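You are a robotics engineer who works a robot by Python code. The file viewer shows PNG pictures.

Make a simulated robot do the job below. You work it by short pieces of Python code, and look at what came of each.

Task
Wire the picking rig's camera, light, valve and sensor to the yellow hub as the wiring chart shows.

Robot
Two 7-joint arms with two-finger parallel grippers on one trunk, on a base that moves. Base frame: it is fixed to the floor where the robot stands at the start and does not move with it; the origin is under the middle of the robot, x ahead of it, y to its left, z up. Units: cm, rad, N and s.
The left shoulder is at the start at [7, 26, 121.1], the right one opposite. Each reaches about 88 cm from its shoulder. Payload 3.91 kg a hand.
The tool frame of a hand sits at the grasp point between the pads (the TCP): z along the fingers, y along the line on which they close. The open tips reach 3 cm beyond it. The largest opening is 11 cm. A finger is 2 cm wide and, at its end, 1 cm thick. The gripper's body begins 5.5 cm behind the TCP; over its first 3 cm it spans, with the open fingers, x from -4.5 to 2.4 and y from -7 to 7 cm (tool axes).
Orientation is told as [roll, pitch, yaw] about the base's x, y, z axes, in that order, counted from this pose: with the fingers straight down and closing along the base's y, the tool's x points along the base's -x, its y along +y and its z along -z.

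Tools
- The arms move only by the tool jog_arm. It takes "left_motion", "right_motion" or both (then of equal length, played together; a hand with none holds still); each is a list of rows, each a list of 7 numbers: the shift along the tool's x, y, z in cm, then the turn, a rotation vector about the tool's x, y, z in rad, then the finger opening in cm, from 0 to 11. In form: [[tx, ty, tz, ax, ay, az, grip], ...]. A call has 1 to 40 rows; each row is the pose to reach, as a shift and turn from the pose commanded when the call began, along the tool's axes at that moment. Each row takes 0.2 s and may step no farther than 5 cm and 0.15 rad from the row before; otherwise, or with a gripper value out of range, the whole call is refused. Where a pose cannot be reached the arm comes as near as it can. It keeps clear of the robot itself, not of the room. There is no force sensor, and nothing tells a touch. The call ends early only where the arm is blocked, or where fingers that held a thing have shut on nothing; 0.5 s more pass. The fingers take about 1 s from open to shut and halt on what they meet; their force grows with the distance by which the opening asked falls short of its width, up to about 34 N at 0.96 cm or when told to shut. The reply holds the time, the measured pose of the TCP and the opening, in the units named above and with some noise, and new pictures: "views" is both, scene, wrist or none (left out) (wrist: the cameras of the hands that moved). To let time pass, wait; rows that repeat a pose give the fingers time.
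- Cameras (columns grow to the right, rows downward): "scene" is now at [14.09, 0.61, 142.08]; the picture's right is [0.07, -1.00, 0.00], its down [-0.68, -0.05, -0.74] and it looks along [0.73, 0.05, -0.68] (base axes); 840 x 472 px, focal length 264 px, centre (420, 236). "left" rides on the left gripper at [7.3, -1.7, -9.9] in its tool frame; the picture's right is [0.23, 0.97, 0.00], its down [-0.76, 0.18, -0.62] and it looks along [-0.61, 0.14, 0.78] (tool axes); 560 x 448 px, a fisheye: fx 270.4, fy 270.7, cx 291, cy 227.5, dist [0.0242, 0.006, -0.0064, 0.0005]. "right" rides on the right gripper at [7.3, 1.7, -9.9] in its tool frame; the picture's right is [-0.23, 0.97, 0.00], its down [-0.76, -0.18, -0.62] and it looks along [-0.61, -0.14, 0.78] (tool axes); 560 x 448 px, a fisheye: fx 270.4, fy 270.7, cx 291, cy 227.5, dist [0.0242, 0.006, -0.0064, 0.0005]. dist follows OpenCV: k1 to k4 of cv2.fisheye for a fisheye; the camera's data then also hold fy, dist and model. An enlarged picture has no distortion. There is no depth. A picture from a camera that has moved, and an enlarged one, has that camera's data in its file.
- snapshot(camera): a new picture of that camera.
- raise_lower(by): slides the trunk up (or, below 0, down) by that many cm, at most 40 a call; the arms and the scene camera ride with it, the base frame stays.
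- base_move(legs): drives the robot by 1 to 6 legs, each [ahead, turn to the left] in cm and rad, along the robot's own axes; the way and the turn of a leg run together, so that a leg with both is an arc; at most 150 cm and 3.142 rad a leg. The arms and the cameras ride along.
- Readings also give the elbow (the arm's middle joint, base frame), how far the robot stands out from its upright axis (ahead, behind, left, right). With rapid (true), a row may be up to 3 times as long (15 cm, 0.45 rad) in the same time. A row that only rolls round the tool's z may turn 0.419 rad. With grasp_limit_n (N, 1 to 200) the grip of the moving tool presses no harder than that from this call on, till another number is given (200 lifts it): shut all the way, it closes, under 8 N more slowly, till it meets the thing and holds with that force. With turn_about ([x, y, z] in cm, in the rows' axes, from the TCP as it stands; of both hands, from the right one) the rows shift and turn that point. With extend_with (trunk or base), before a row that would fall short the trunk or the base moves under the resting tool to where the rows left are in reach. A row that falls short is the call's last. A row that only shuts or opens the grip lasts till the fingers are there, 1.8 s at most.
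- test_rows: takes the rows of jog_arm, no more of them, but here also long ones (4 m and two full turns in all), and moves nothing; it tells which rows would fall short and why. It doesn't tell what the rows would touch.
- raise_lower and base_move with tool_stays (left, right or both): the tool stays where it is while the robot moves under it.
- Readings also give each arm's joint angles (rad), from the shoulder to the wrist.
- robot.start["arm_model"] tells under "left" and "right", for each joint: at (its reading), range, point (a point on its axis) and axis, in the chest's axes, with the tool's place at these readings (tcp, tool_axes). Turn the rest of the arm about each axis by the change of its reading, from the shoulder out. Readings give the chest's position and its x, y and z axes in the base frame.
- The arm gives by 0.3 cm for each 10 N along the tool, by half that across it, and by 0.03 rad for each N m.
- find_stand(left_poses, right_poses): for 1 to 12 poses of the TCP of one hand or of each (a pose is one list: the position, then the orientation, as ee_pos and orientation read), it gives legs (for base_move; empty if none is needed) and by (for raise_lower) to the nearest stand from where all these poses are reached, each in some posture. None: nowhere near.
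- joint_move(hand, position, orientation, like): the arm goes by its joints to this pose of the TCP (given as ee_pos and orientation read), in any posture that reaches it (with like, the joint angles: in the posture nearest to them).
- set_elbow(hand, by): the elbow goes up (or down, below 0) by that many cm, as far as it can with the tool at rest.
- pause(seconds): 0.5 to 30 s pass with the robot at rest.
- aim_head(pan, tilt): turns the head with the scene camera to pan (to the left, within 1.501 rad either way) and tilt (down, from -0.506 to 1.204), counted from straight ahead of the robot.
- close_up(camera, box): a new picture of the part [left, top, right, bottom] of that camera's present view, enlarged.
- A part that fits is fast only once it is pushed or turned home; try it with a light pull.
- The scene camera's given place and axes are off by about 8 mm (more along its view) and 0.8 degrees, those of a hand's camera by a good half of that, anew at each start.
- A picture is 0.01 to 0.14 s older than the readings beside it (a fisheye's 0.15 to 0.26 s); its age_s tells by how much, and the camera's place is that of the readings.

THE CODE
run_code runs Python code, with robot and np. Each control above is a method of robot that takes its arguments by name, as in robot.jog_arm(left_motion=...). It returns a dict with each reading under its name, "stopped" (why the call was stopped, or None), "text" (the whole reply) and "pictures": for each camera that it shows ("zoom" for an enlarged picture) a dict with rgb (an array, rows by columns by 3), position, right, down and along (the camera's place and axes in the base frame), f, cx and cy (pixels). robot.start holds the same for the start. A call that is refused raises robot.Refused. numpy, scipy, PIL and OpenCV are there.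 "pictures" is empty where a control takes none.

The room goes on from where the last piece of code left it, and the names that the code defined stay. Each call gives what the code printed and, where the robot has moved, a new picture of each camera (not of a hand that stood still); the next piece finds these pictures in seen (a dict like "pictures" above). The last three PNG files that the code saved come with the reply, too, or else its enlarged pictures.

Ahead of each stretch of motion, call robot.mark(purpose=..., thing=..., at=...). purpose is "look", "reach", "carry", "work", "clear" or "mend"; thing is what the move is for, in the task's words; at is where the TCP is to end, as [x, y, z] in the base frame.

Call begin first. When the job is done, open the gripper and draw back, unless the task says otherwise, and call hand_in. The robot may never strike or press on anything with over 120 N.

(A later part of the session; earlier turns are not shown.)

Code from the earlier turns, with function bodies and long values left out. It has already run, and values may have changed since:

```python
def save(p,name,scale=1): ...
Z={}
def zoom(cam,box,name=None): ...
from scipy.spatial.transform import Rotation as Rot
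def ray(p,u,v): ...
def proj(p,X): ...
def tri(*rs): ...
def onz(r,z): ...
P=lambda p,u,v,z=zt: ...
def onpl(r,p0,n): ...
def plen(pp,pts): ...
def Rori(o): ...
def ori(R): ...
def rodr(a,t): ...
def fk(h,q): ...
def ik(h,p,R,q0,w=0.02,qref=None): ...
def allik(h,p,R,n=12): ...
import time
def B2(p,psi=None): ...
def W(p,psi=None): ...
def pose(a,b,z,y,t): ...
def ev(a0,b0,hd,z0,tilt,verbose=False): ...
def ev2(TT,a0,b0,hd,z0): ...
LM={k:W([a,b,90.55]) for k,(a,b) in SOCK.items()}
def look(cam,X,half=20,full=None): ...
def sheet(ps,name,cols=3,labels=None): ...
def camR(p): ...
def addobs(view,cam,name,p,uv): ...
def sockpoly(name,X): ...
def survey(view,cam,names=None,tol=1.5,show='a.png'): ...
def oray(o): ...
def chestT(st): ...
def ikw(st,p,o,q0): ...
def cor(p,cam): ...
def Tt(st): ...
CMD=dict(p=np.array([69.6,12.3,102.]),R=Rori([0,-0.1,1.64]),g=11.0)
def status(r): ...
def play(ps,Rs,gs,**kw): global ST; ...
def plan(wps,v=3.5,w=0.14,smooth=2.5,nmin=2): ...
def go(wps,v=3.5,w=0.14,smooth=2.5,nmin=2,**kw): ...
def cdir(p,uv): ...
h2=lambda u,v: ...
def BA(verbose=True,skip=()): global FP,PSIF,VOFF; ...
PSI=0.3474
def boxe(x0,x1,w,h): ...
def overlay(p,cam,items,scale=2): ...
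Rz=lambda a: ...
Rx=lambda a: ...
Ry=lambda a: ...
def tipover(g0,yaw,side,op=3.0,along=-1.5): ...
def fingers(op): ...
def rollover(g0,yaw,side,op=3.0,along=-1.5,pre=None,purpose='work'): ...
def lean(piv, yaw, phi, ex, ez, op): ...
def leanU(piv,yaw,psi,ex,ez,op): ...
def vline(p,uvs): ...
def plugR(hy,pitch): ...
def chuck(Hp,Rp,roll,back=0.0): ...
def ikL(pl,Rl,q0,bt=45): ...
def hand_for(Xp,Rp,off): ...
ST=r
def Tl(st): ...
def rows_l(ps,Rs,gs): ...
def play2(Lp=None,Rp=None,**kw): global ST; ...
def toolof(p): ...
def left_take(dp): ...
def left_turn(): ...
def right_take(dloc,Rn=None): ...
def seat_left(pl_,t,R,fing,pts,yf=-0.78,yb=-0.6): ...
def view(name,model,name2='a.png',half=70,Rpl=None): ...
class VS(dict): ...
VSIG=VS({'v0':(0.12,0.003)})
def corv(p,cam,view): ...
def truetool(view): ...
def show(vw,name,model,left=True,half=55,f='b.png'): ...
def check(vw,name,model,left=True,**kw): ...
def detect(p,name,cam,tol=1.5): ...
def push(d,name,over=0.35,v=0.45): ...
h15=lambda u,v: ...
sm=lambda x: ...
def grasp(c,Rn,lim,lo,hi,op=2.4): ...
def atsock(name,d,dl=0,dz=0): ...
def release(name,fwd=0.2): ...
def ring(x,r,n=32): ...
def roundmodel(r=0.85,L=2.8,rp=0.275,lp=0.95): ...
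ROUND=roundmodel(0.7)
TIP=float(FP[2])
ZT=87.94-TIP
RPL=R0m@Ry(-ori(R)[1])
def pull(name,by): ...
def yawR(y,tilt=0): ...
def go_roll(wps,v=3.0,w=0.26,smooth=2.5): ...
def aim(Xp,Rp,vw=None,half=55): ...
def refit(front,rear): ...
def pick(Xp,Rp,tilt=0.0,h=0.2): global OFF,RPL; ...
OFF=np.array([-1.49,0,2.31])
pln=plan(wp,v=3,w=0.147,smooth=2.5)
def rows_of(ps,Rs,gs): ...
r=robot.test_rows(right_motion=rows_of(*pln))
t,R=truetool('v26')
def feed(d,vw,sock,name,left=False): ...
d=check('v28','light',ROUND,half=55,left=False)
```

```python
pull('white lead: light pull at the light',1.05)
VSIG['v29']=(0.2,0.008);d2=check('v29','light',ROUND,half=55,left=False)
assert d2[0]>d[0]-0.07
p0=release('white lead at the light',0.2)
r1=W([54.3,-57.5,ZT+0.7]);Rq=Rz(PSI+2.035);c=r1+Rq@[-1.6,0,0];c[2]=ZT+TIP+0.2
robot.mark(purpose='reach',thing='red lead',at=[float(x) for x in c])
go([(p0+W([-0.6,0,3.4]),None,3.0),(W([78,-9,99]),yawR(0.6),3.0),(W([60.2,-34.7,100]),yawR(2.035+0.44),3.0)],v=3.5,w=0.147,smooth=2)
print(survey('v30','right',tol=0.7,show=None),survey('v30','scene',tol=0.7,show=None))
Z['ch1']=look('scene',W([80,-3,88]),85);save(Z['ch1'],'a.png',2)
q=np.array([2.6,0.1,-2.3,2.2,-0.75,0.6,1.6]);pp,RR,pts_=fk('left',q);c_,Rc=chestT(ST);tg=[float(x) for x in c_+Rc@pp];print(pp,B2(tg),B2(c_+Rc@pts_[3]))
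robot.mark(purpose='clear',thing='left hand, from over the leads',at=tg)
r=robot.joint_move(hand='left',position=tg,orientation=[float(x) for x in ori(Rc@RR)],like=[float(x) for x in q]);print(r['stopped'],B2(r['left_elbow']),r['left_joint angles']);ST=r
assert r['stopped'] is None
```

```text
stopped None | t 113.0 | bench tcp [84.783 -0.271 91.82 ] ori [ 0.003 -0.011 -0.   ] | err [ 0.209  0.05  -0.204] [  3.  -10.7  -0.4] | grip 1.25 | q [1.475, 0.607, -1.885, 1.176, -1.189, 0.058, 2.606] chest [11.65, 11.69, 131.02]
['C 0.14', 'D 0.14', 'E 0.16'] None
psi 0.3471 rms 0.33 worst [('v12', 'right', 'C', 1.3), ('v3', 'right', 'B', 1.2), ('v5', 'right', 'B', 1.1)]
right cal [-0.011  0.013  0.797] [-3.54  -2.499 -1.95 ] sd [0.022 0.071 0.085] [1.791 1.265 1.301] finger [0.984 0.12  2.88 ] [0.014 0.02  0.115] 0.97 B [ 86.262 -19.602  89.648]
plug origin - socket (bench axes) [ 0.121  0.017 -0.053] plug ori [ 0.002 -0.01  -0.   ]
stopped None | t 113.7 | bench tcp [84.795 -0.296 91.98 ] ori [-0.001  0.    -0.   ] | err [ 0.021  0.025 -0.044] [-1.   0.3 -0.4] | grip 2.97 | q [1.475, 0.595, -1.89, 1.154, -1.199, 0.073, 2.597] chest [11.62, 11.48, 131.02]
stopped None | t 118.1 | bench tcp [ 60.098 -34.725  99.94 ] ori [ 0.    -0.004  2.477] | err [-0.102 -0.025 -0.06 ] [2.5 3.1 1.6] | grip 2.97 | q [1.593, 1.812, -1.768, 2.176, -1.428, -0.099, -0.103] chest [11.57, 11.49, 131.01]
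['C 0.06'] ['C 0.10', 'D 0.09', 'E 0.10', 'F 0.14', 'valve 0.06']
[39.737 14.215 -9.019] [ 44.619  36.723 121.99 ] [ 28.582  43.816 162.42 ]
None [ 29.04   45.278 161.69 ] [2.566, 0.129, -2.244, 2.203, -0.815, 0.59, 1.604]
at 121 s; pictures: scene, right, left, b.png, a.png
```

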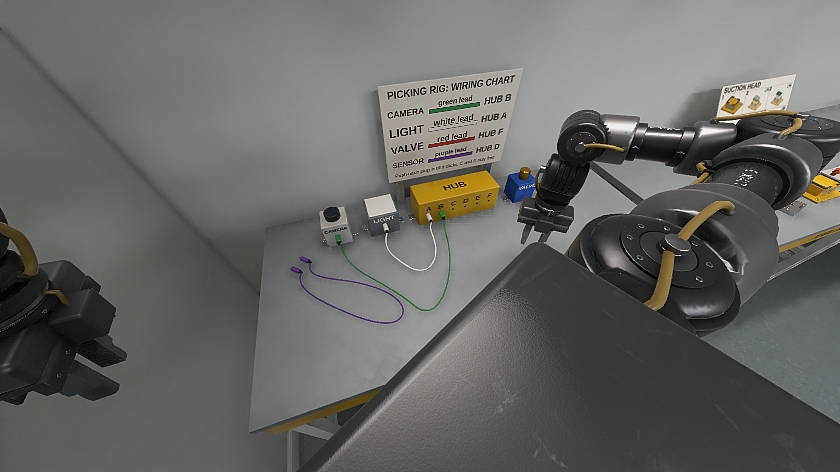

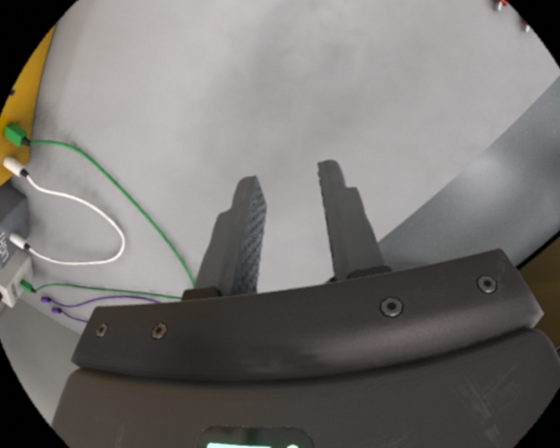

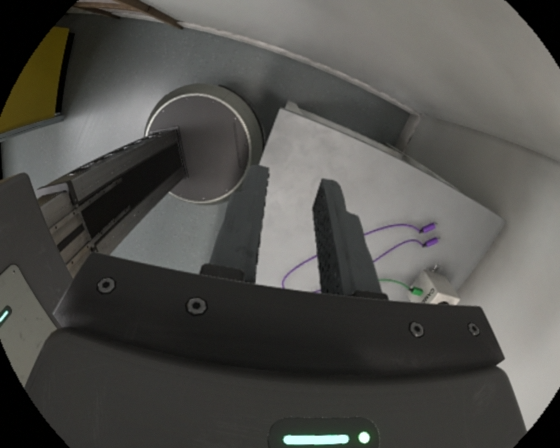

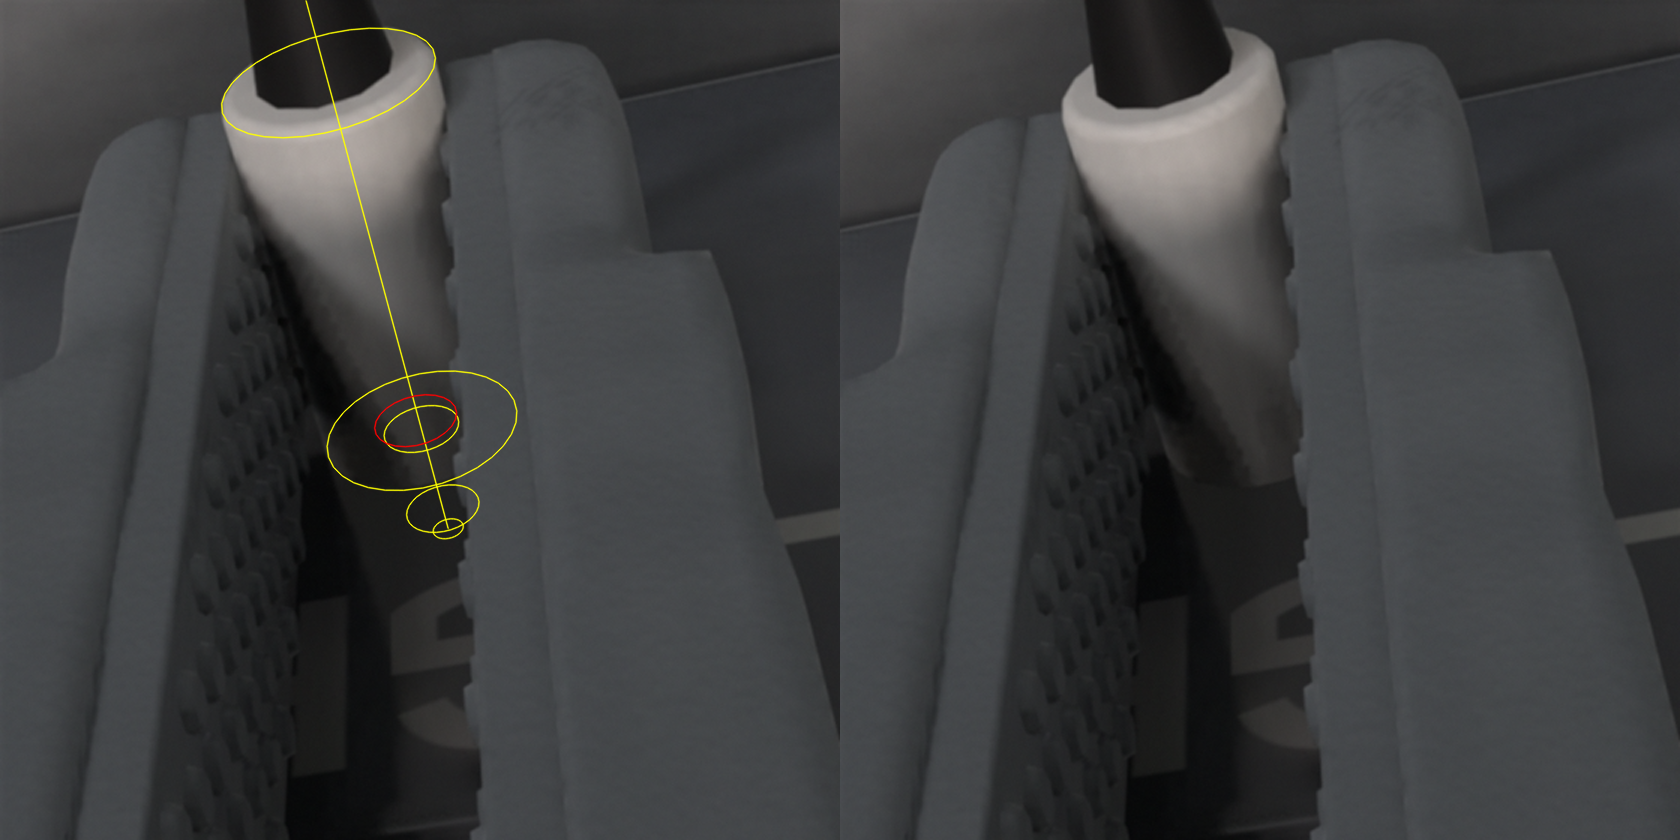

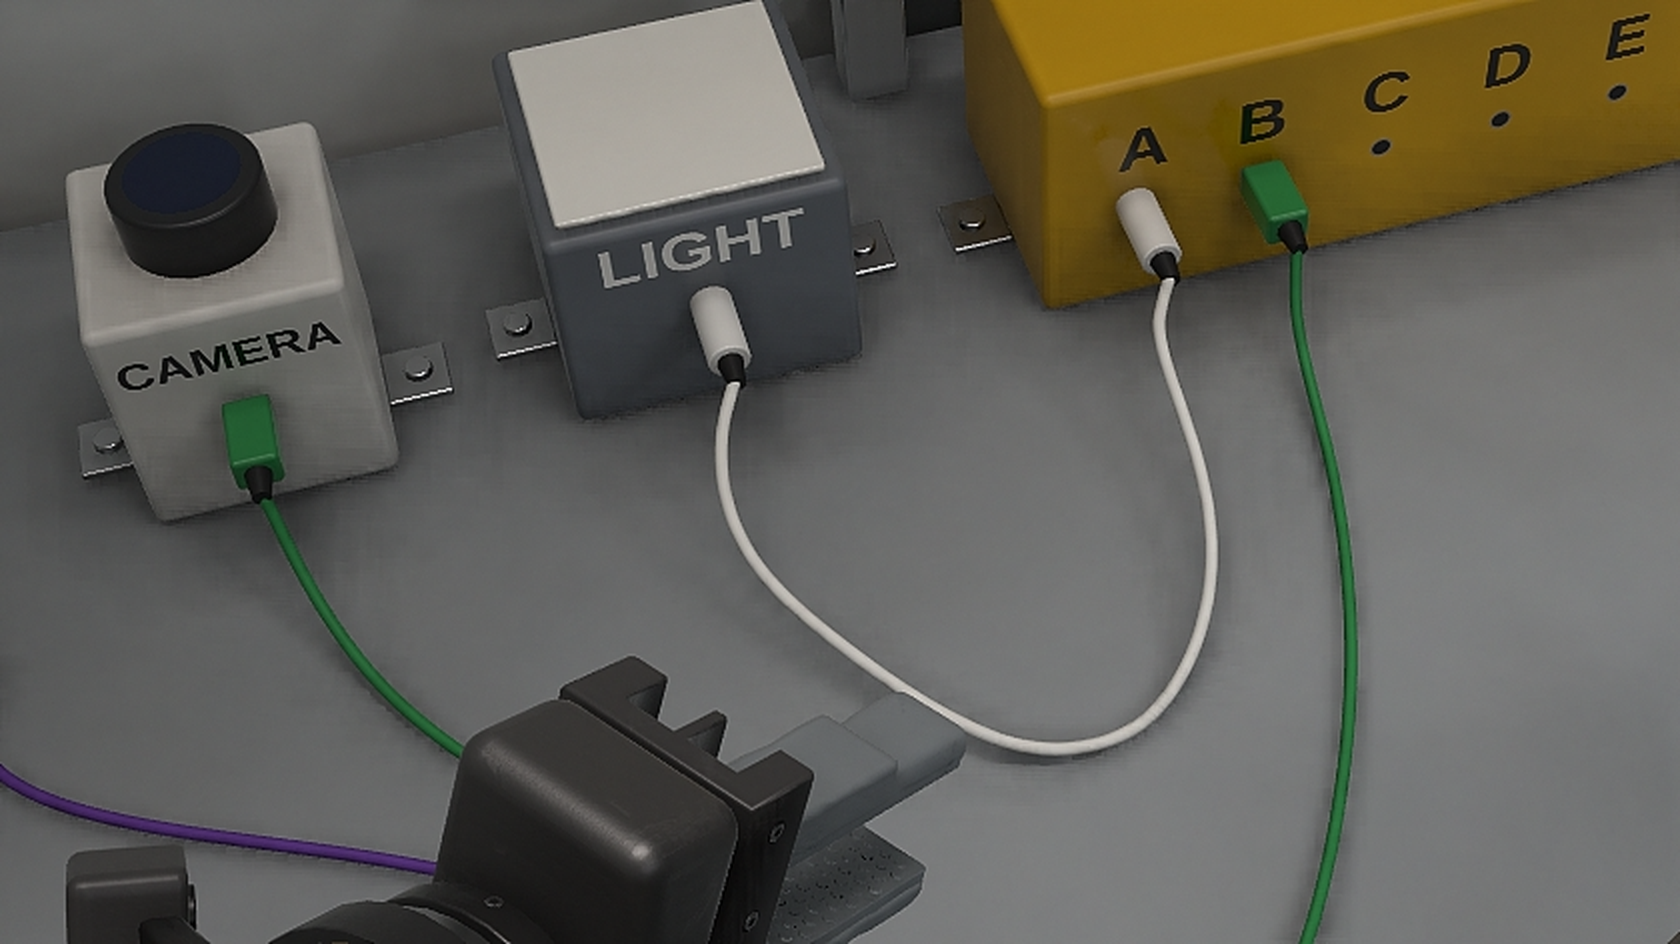

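```python
sl=cor(seen['left'],'left')
print('cabinet',[B2(onz(ray(sl,*uv),0)).round(0) for uv in[(62,118),(72,32),(2,141)]])
save(zoom('left',[0,60,280,360]),'a.png',1.5)
save(zoom('right',[380,20,560,260]),'b.png',1.5)
sr=cor(seen['right'],'right');print([B2(onz(ray(sr,*uv),0)).round(0) for uv in[(555,90),(558,160),(558,235),(525,265)]])
print(ST['stands out'],B2(ST['right_elbow']))
```

```text
cabinet [array([-83.,  -6.,   0.]), array([-88.,  45.,   0.]), array([-151.,  -35.,    0.])]
[array([ -40., -126.,   -0.]), array([ -84., -112.,    0.]), array([-159.,  -96.,    0.]), array([-163.,  -58.,    0.])]
[45.6, 28.4, 36.5, 70.2] [ 42.453 -50.117 130.23 ]
at 121 s; pictures: a.png, b.png
```

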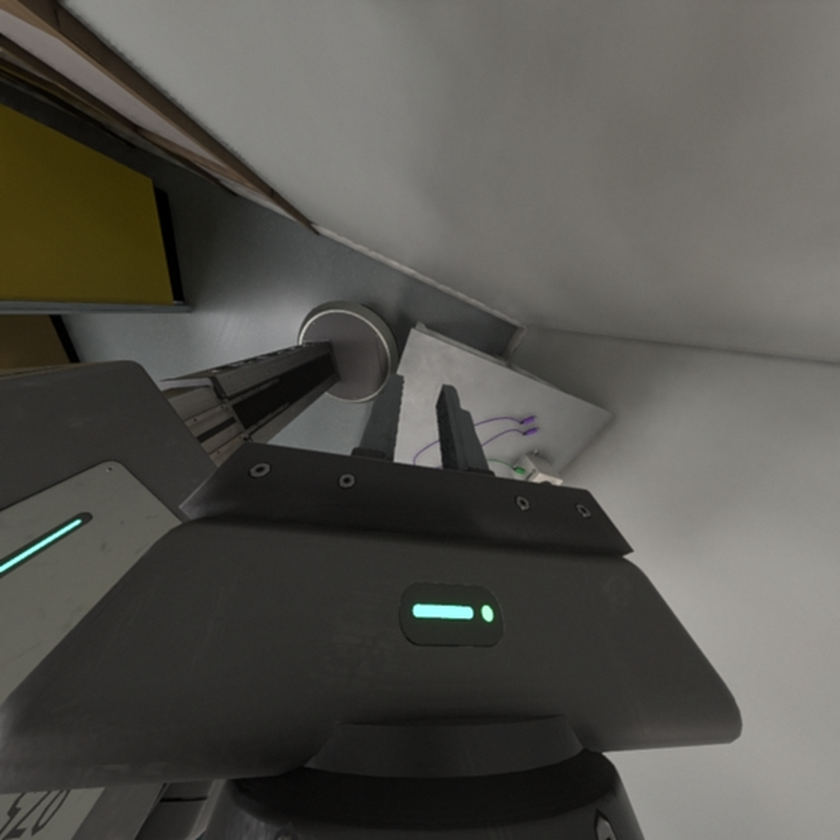

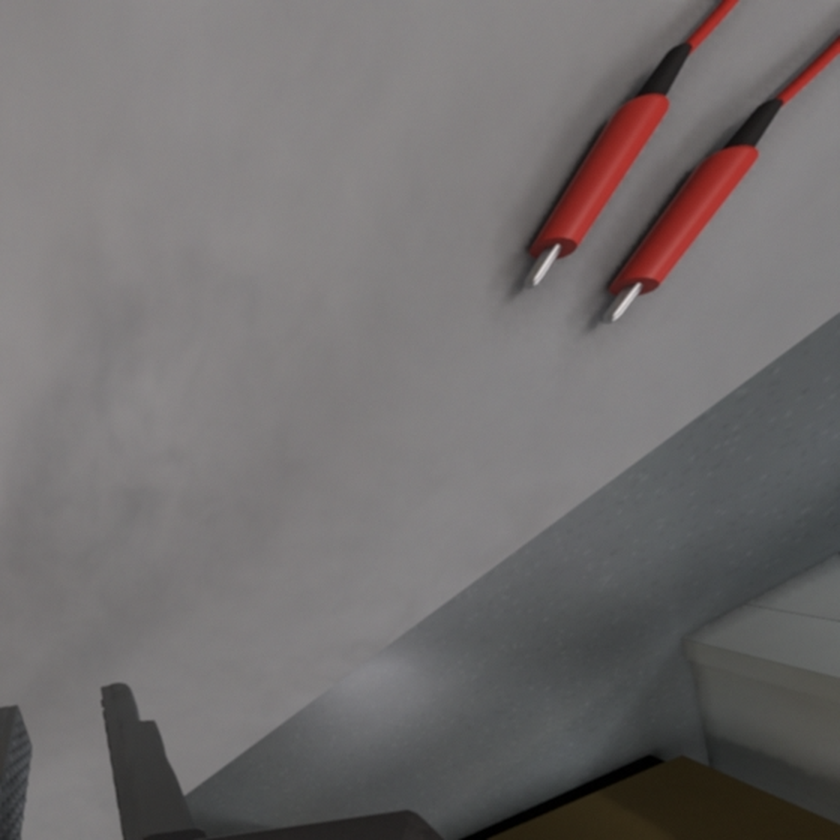

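```python
ph=cor(zoom('right',[380,20,560,260]),'right')
for a,b in(((555,246),(648,101)),((636,287),(738,151))): print(B2(onz(ray(ph,*h15(*a)),ZT+0.7)),B2(onz(ray(ph,*h15(*b)),ZT+0.7)))
robot.mark(purpose='reach',thing='red lead',at=[float(x) for x in c])
r=robot.base_move(legs=[[0,-0.88],[18.8,0],[0,0.44]]);print(r['text']);ST=r
assert r['stopped'] is None
def resync():
    time.sleep(1.5);t,R=toolof(robot.snapshot(camera='right')['pictures']['right']);CMD.update(p=t,R=Rori([0,0,ori(R)[2]]));print('tcp',B2(t),ori(R)-[0,0,PSI])
resync()
print(B2(list(r['robot x, y, heading'][:2])+[0]),r['robot x, y, heading'][2]-PSI)
print(survey('v31','right',tol=1,show=None),survey('v31','scene',tol=1,show=None));BA(False)
for k in VOFF:
    if k[0]=='v31': print(k,VOFF[k])
```

```text
[ 54.365 -57.415  85.762] [ 55.61  -60.057  85.762]
[ 50.589 -59.182  85.762] [ 51.888 -61.872  85.762]
time_s: 126.5
left_ee_pos: [63.03, 36.36, 121.95]
left_orientation: [-0.028, 0.172, -1.521]
left_gripper_width: 2.59
left_joint angles: [2.564, 0.127, -2.243, 2.203, -0.817, 0.59, 1.602]
left_elbow: [48.54, 46.42, 162.01]
right_ee_pos: [71.43, -36.3, 100.02]
right_orientation: [0.004, -0.002, 2.382]
right_gripper_width: 2.97
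right_joint angles: [1.588, 1.81, -1.77, 2.182, -1.428, -0.106, -0.103]
right_elbow: [52.77, -49.78, 130.59]
trunk travel left (down, up): [-82.1, 11.9]
robot x, y, heading: [30.71, 9.34, 0.344]
stands out: [45.6, 28.4, 36.5, 70.2]
chest position: [30.5, 9.7, 131.07]
chest axes: [[0.9417, 0.3363, 0.0003], [-0.3363, 0.9417, 0.0003], [-0.0002, -0.0003, 1.0]]
head pan, tilt: [-0.75, 0.85]
tcp [ 54.903 -58.322 100.074] [ 0.003 -0.001  2.032]
[32.055 -1.673  0.   ] -0.003400000000000014
['C 0.05', 'D 0.03', 'E 0.04', 'F 0.03', 'valve 0.04'] ['C 0.10', 'D 0.09', 'E 0.10', 'F 0.07', 'valve 0.10', 'sens 0.13']
psi 0.3472 rms 0.33 worst [('v12', 'right', 'C', 1.3), ('v3', 'right', 'B', 1.2), ('v5', 'right', 'B', 1.2)]
right cal [-0.013  0.005  0.797] [-3.831 -2.235 -2.05 ] sd [0.021 0.069 0.084] [1.572 1.193 1.225] finger [0.984 0.121 2.887] [0.014 0.02  0.112] 0.95 B [ 86.257 -19.592  89.649]
('v31', 'right') [ 0.048 -0.021  0.001 -0.     0.003  0.   ]
('v31', 'scene') [-0.001  0.005 -0.01   0.     0.    -0.001]
at 127 s; pictures: scene, right, left, 652_zoom.png, 653_zoom.png, 654_zoom.png
```

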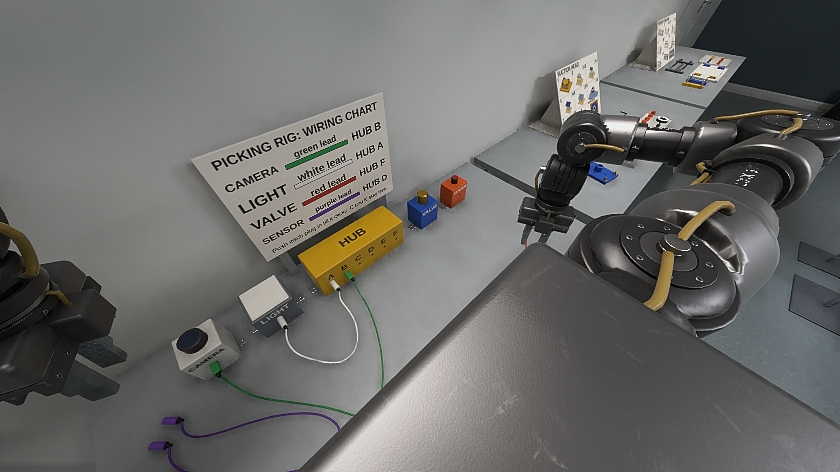

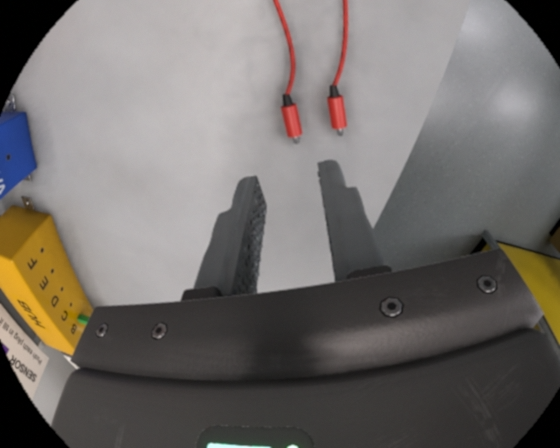

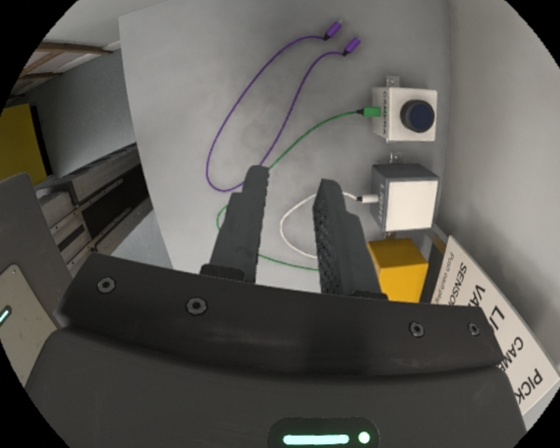

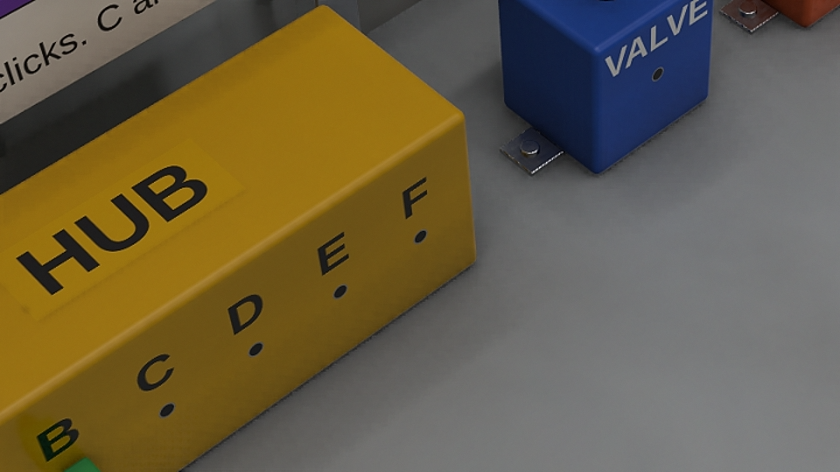

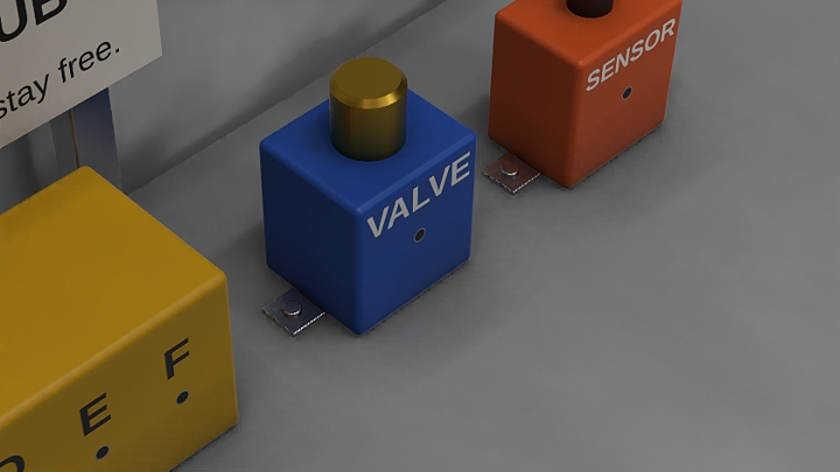

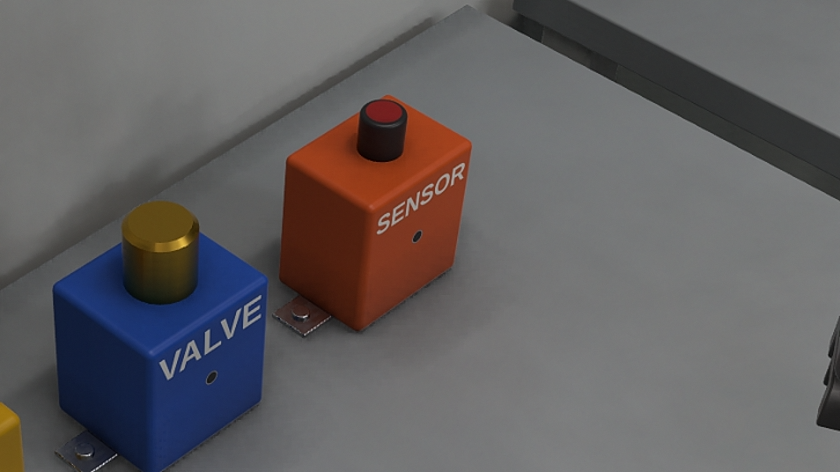

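```python
ps=corv(look('scene',LM['sens'],60,cor(robot.snapshot(camera='scene')['pictures']['scene'],'scene')),'scene','v31')
print('valve knob top',B2(tri(ray(ps,160,225),ray(cor(Z['s_red'],'scene'),200,46))[0]),'sensor top',B2(tri(ray(ps,383,111),ray(cor(Z['s_red'],'scene'),332,38))[0]))
r1=W([54.37,-57.42,ZT+0.7]);aim(r1,Rq,'v31',40)
```

```text
valve knob top [ 89.684 -52.246  97.055] sensor top [ 89.247 -67.186  95.944]
at 127 s; pictures: a.png
```

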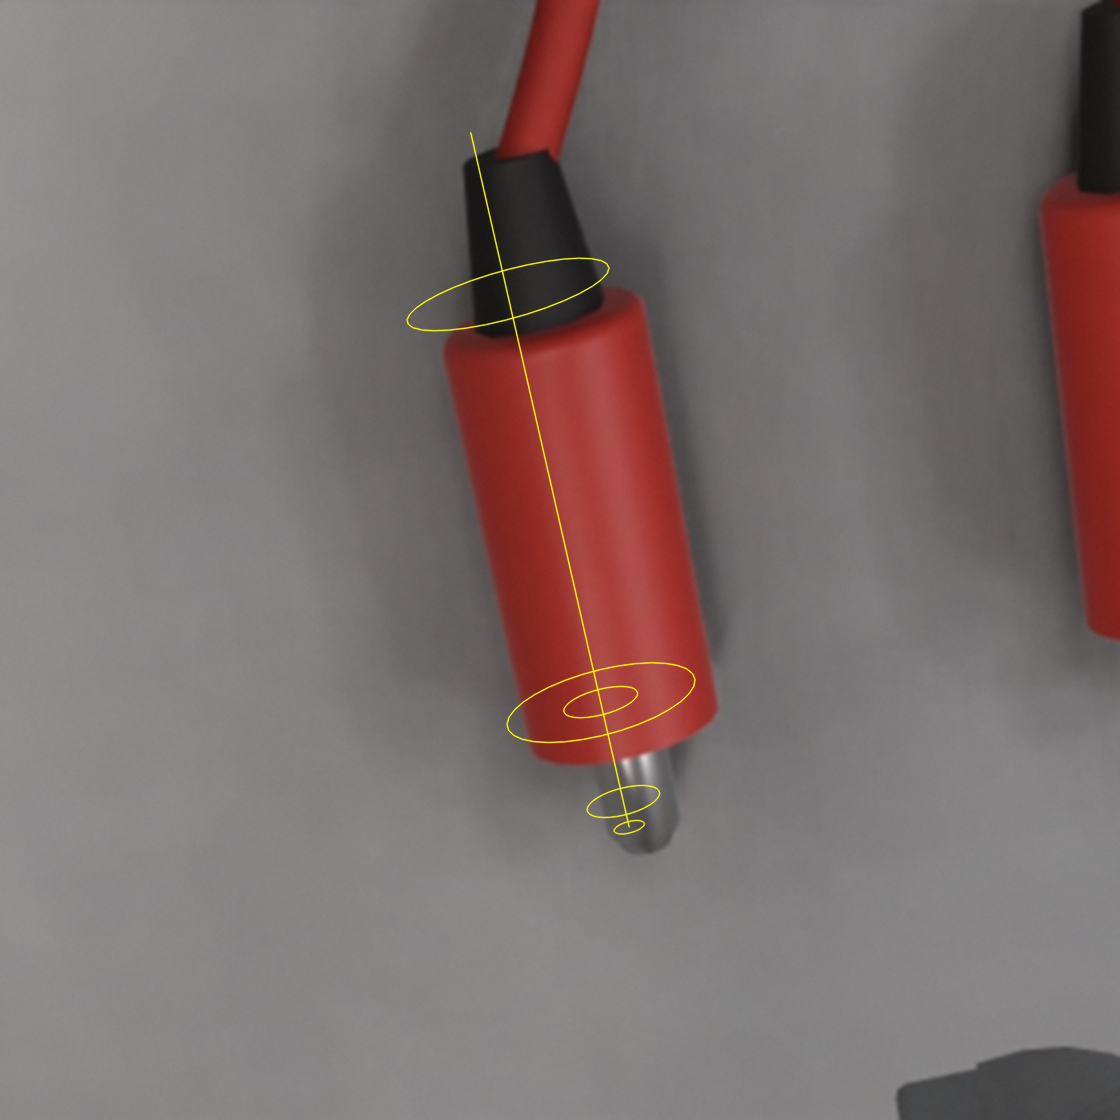

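```python
def grasp(c,Rn,lim,lo,hi,op=2.4):
    dz=(CMD['p']-c)[2]
    ps,Rs,gs=plan([(c+[0,0,min(0.6*dz,4)],Rn,CMD['g']),(c,Rn,op)],v=1.2 if dz<5 else 2.2,smooth=1.5 if dz<5 else 3)
    play(ps+[c,c],Rs+[Rn,Rn],gs+[op,0],grasp_limit_n=lim)
    assert lo<ST['right_gripper_width']<hi
r1,Rq=refit((624,725),(544,322))
pick(r1,Rq,tilt=0.12,h=0.13)
```

```text
plug [ 54.16  -57.295  85.762] yaw 2.0101221858928673 len 2.7770804306120023
stopped None | t 129.1 | bench tcp [ 54.997 -59.094  88.09 ] ori [ 0.003 -0.122  2.017] | err [ 0.039 -0.102 -0.077] [0.5 3.5 6.8] | grip 1.24 | q [1.253, 1.63, -1.969, 1.876, -0.911, -0.065, -0.267] chest [30.54, 9.74, 131.08]
OFF [-1.723 -0.     2.562] tilt 0.12289478003246046
at 129 s; pictures: scene, right, a.png
```

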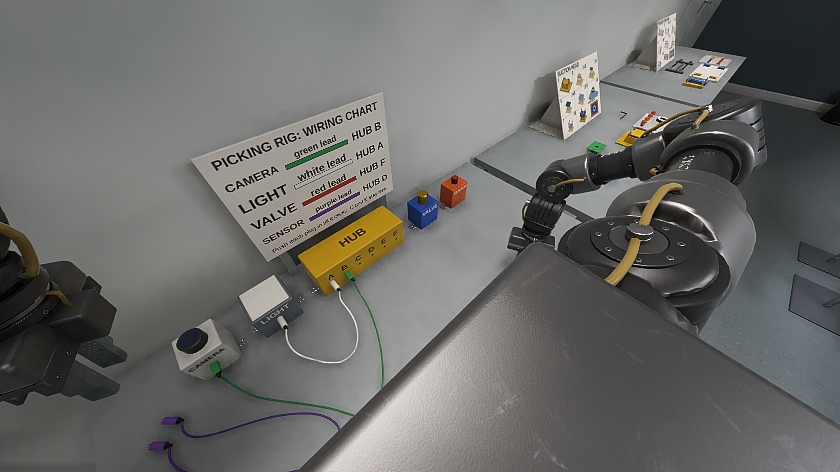

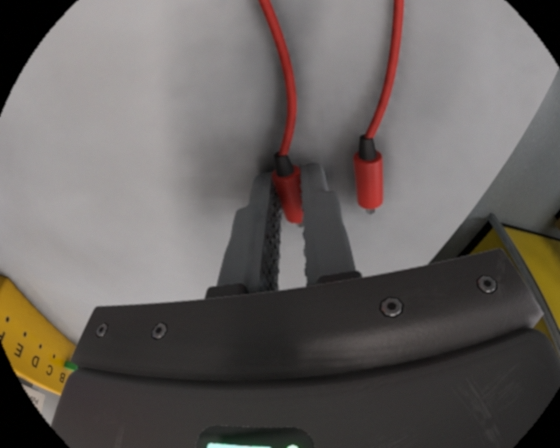

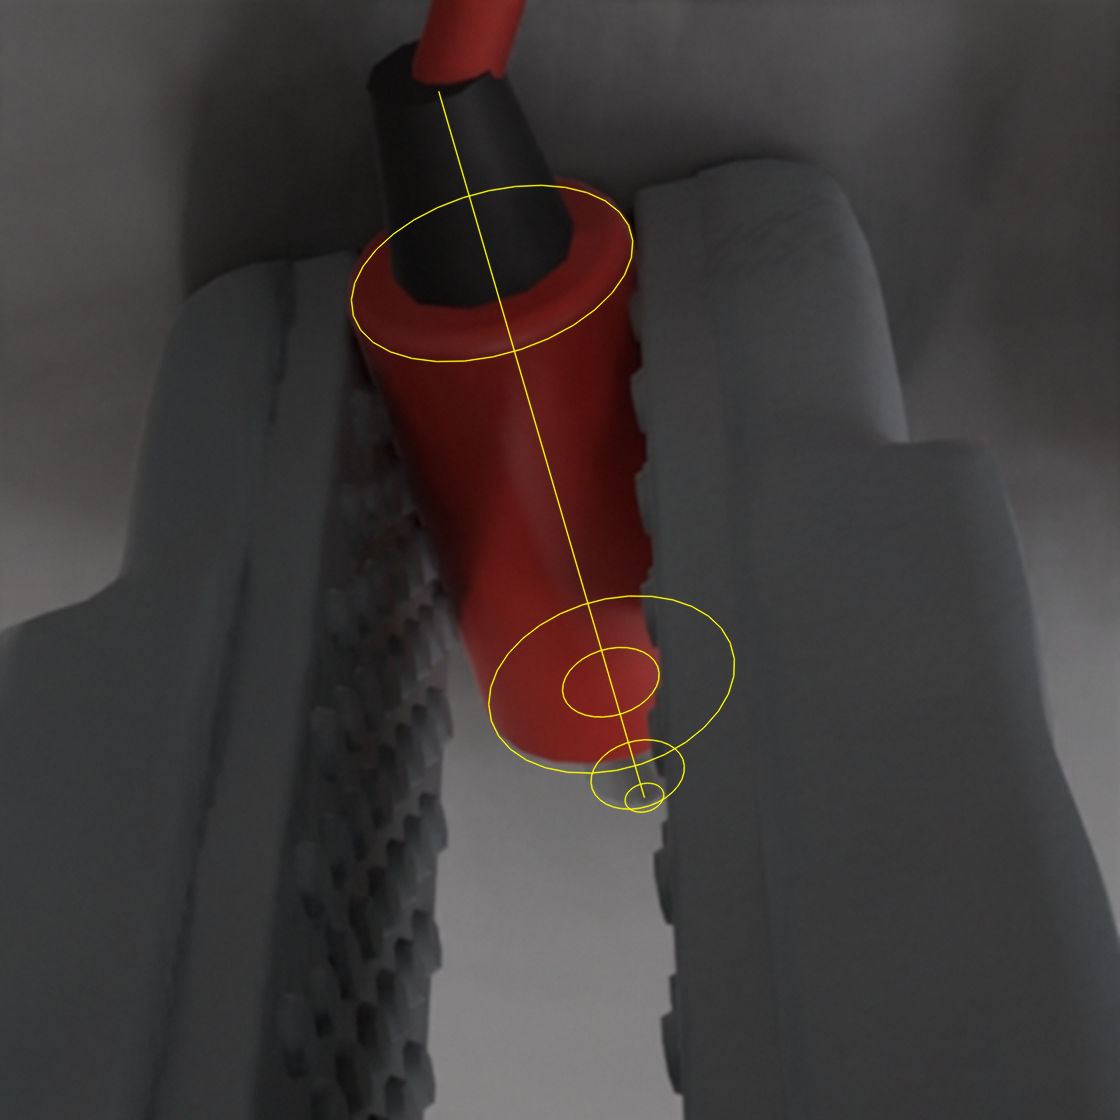

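```python
OFF=np.array([-1.60,0,2.50])
pre=atsock('valve',1.7)
robot.mark(purpose='carry',thing='red lead: plug to the valve',at=[float(x) for x in atsock('valve',0)[0]])
wp=[(CMD['p']+W([0.6,0.5,4]),yawR(1.9,.12),0),(W([68,-54,95]),yawR(0.9,.12),0),(W([79,-52.3,92.8]),yawR(0.03,.12),0),pre]
def carry(wp,**kw):
    pln=plan(wp,v=kw.get('v',3),w=0.147,smooth=2.5)
    r=robot.test_rows(right_motion=rows_of(*pln));print(len(pln[0]),r['text']);assert r['text'].startswith('every')
    play(*pln)
carry(wp)
def check2(vw,name,half=50):
    print(survey(vw,'scene',tol=0.7,show=None));d=check(vw,name,ROUND,half=half,left=False);t,R=truetool(vw)
    p=look('scene',LM[name]+W([-1.5,0,0]),20,cor(robot.snapshot(camera='scene')['pictures']['scene'],'scene'))
    p=corv(p,'scene',vw) if (vw,'scene') in VOFF else p;sp=sockpoly(name,LM[name])
    sheet([overlay(p,'scene',[(ROUND,t+R@OFF,R@RPL,(255,255,0)),([np.r_[sp,sp[:1]]],np.zeros(3),np.eye(3),(255,0,0))],1),p],'c.png');return d
d=check2('v32','valve')
```

```text
18 every row is in reach
stopped None | t 133.2 | bench tcp [ 82.569 -52.529  91.85 ] ori [-0.002 -0.117  0.009] | err [-0.08  -0.186 -0.089] [-2.   5.9  8.4] | grip 1.24 | q [1.388, 1.082, -1.772, 1.494, -1.093, -0.106, 1.962] chest [30.48, 9.79, 131.2]
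['C 0.09', 'D 0.12', 'E 0.09', 'F 0.07', 'valve 0.05']
['F 0.07', 'sens 0.06'] None
psi 0.3474 rms 0.32 worst [('v12', 'right', 'C', 1.3), ('v3', 'right', 'B', 1.2), ('v5', 'right', 'B', 1.2)]
right cal [-0.015  0.008  0.794] [-3.829 -2.108 -2.142] sd [0.02  0.069 0.082] [1.56  1.115 1.101] finger [0.984 0.121 2.883] [0.014 0.019 0.112] 0.95 B [ 86.259 -19.587  89.65 ]
plug origin - socket (bench axes) [-1.767 -0.099 -0.152] plug ori [-0.001  0.004  0.006]
at 133 s; pictures: scene, right, b.png, c.png
```

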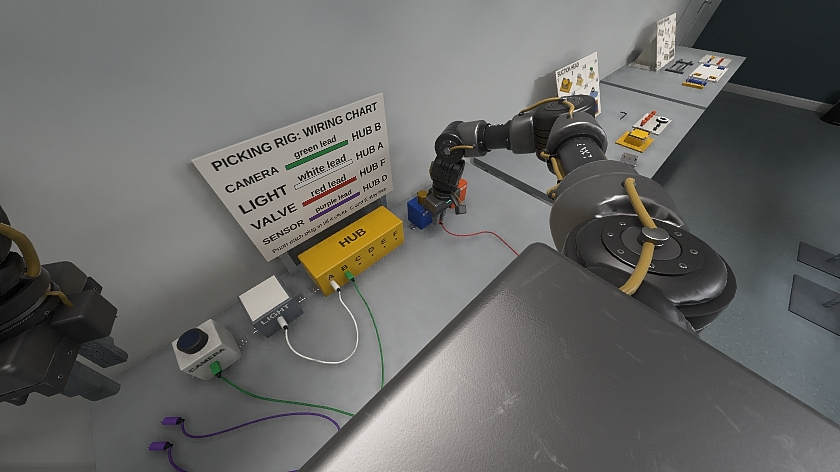

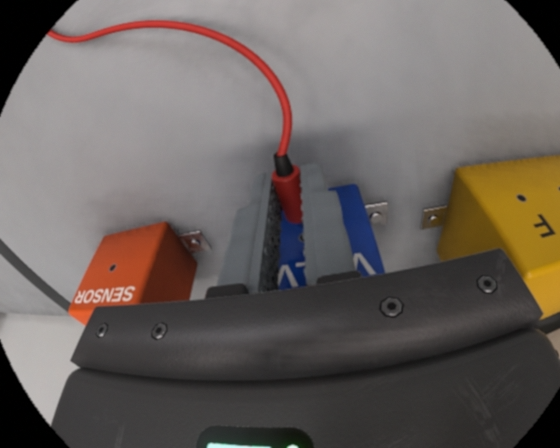

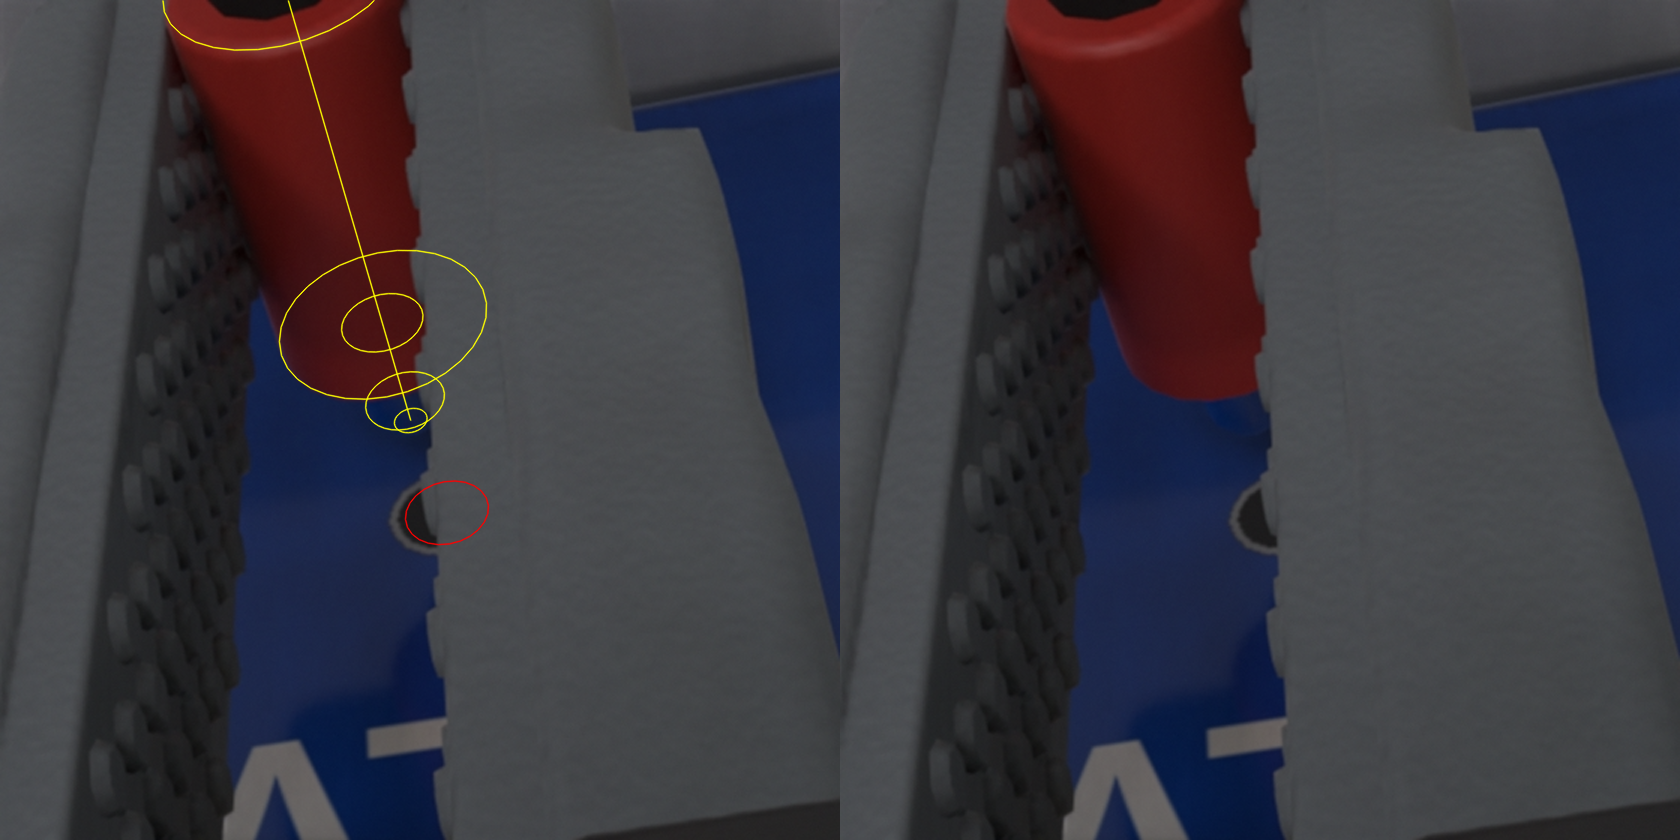

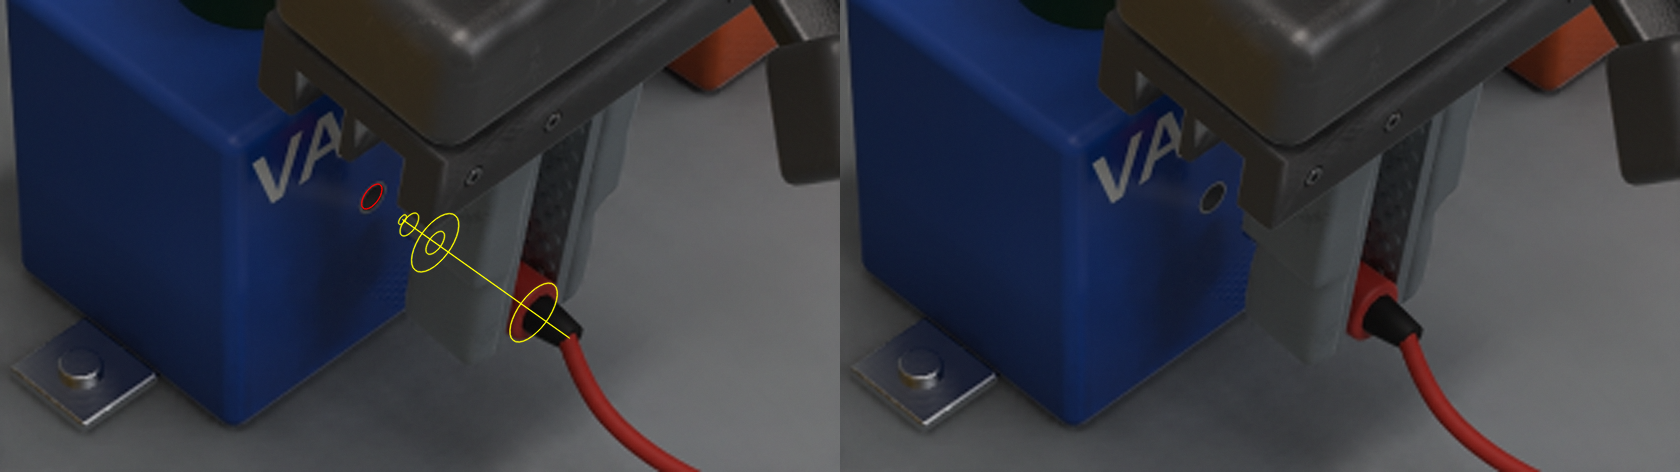

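```python
def feed(d,vw,sock,name,left=False):
    p0=CMD['p']+W([0,-d[1],-d[2]]);tg=p0+W([-d[0]-0.4,0,0])
    robot.mark(purpose='work',thing=name,at=[float(x) for x in tg+W([0.45,0,0])])
    go([(p0+W([0.2,0,0]),None,0),(tg,None,0)],v=0.45,smooth=1.5)
    VSIG[vw]=(0.1,0.004);d=check(vw,sock,ROUND,half=50,left=left,f='a.png')
    assert d[0]>-0.66,'pin is held up'
    go([(CMD['p']+W([0.4+0.85,0,0]),None,0)],v=0.4,smooth=1.5)
    VSIG[vw+'p']=(0.12,0.006);return check(vw+'p',sock,ROUND,half=55,left=left)
d=feed(np.array([-1.77,-0.08,-0.11]),'v33','valve','red lead: push its plug into the valve')
```

```text
stopped None | t 134.4 | bench tcp [ 83.723 -52.309  91.99 ] ori [ 0.001 -0.115  0.008] | err [-0.296 -0.046 -0.059] [1.  7.9 7.7] | grip 1.24 | q [1.391, 1.047, -1.768, 1.438, -1.103, -0.086, 1.944] chest [30.43, 9.71, 131.24]
['F 0.08', 'sens 0.06'] None
psi 0.3477 rms 0.32 worst [('v12', 'right', 'C', 1.3), ('v3', 'right', 'B', 1.2), ('v5', 'right', 'B', 1.2)]
right cal [-0.017  0.01   0.79 ] [-3.772 -1.98  -2.393] sd [0.02  0.069 0.081] [1.554 1.096 1.062] finger [0.984 0.121 2.88 ] [0.014 0.019 0.112] 0.94 B [ 86.262 -19.582  89.657]
plug origin - socket (bench axes) [-0.717 -0.042 -0.052] plug ori [-0.002  0.008  0.006]
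Traceback (most recent call last):
  File "code68", line 10, in <module>
    d=feed(np.array([-1.77,-0.08,-0.11]),'v33','valve','red lead: push its plug into the valve')
  File "code68", line 7, in feed
    assert d[0]>-0.66,'pin is held up'
           ^^^^^^^^^^
AssertionError: pin is held up
at 134 s; pictures: scene, right, a.png
```

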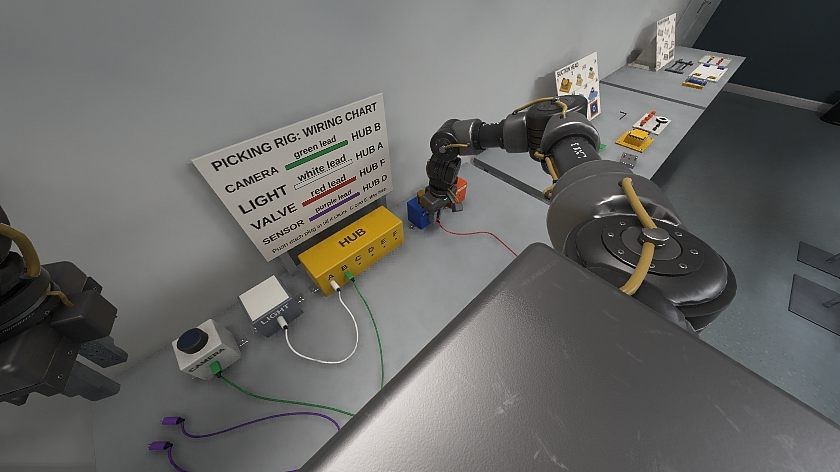

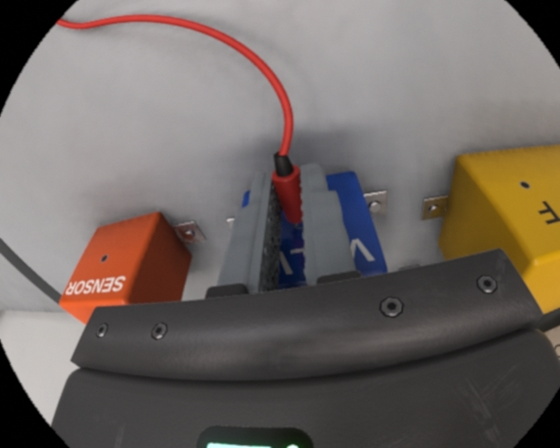

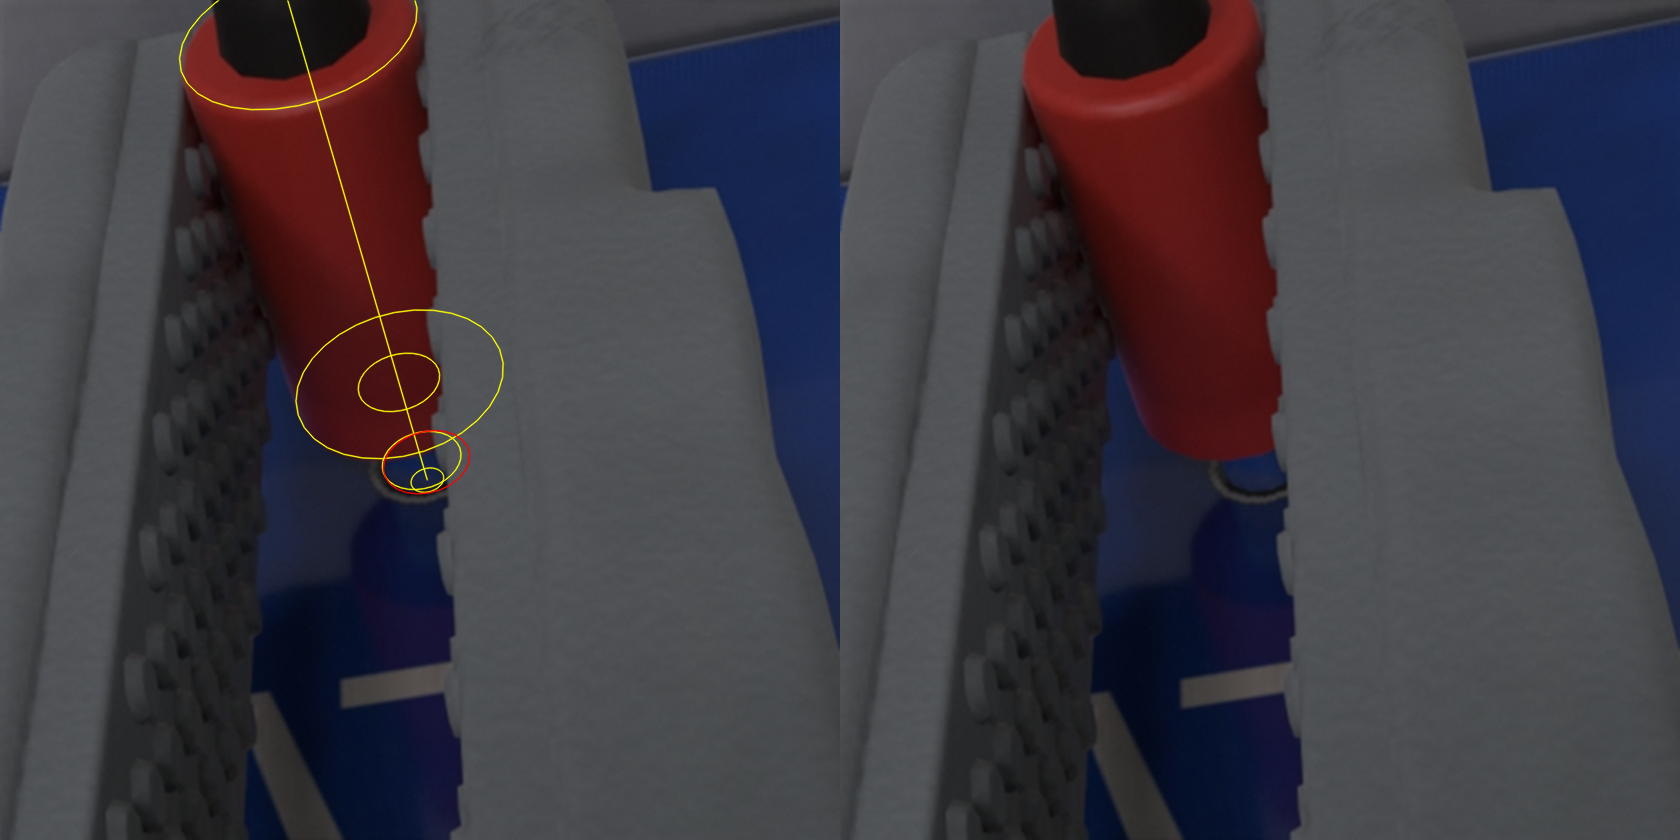

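```python
go([(CMD['p']+W([0.4+0.85,0.02,0.04]),None,0)],v=0.4,smooth=1.5)
VSIG['v34']=(0.12,0.006);d=check('v34','valve',ROUND,half=55,left=False)
```

```text
stopped None | t 135.7 | bench tcp [ 84.464 -52.375  91.92 ] ori [-0.001 -0.11   0.001] | err [-0.804 -0.133 -0.169] [-1.  12.9  0.5] | grip 1.24 | q [1.391, 1.021, -1.765, 1.389, -1.112, -0.068, 1.932] chest [30.13, 9.7, 131.22]
['F 0.09', 'sens 0.08'] None
psi 0.3477 rms 0.32 worst [('v12', 'right', 'C', 1.3), ('v3', 'right', 'B', 1.2), ('v5', 'right', 'B', 1.2)]
right cal [-0.017  0.01   0.792] [-3.78  -2.019 -2.333] sd [0.02  0.069 0.081] [1.552 1.087 1.042] finger [0.984 0.121 2.88 ] [0.014 0.019 0.112] 0.94 B [ 86.261 -19.583  89.655]
plug origin - socket (bench axes) [ 0.073 -0.044 -0.049] plug ori [0.002 0.013 0.003]
at 136 s; pictures: scene, right, b.png
```

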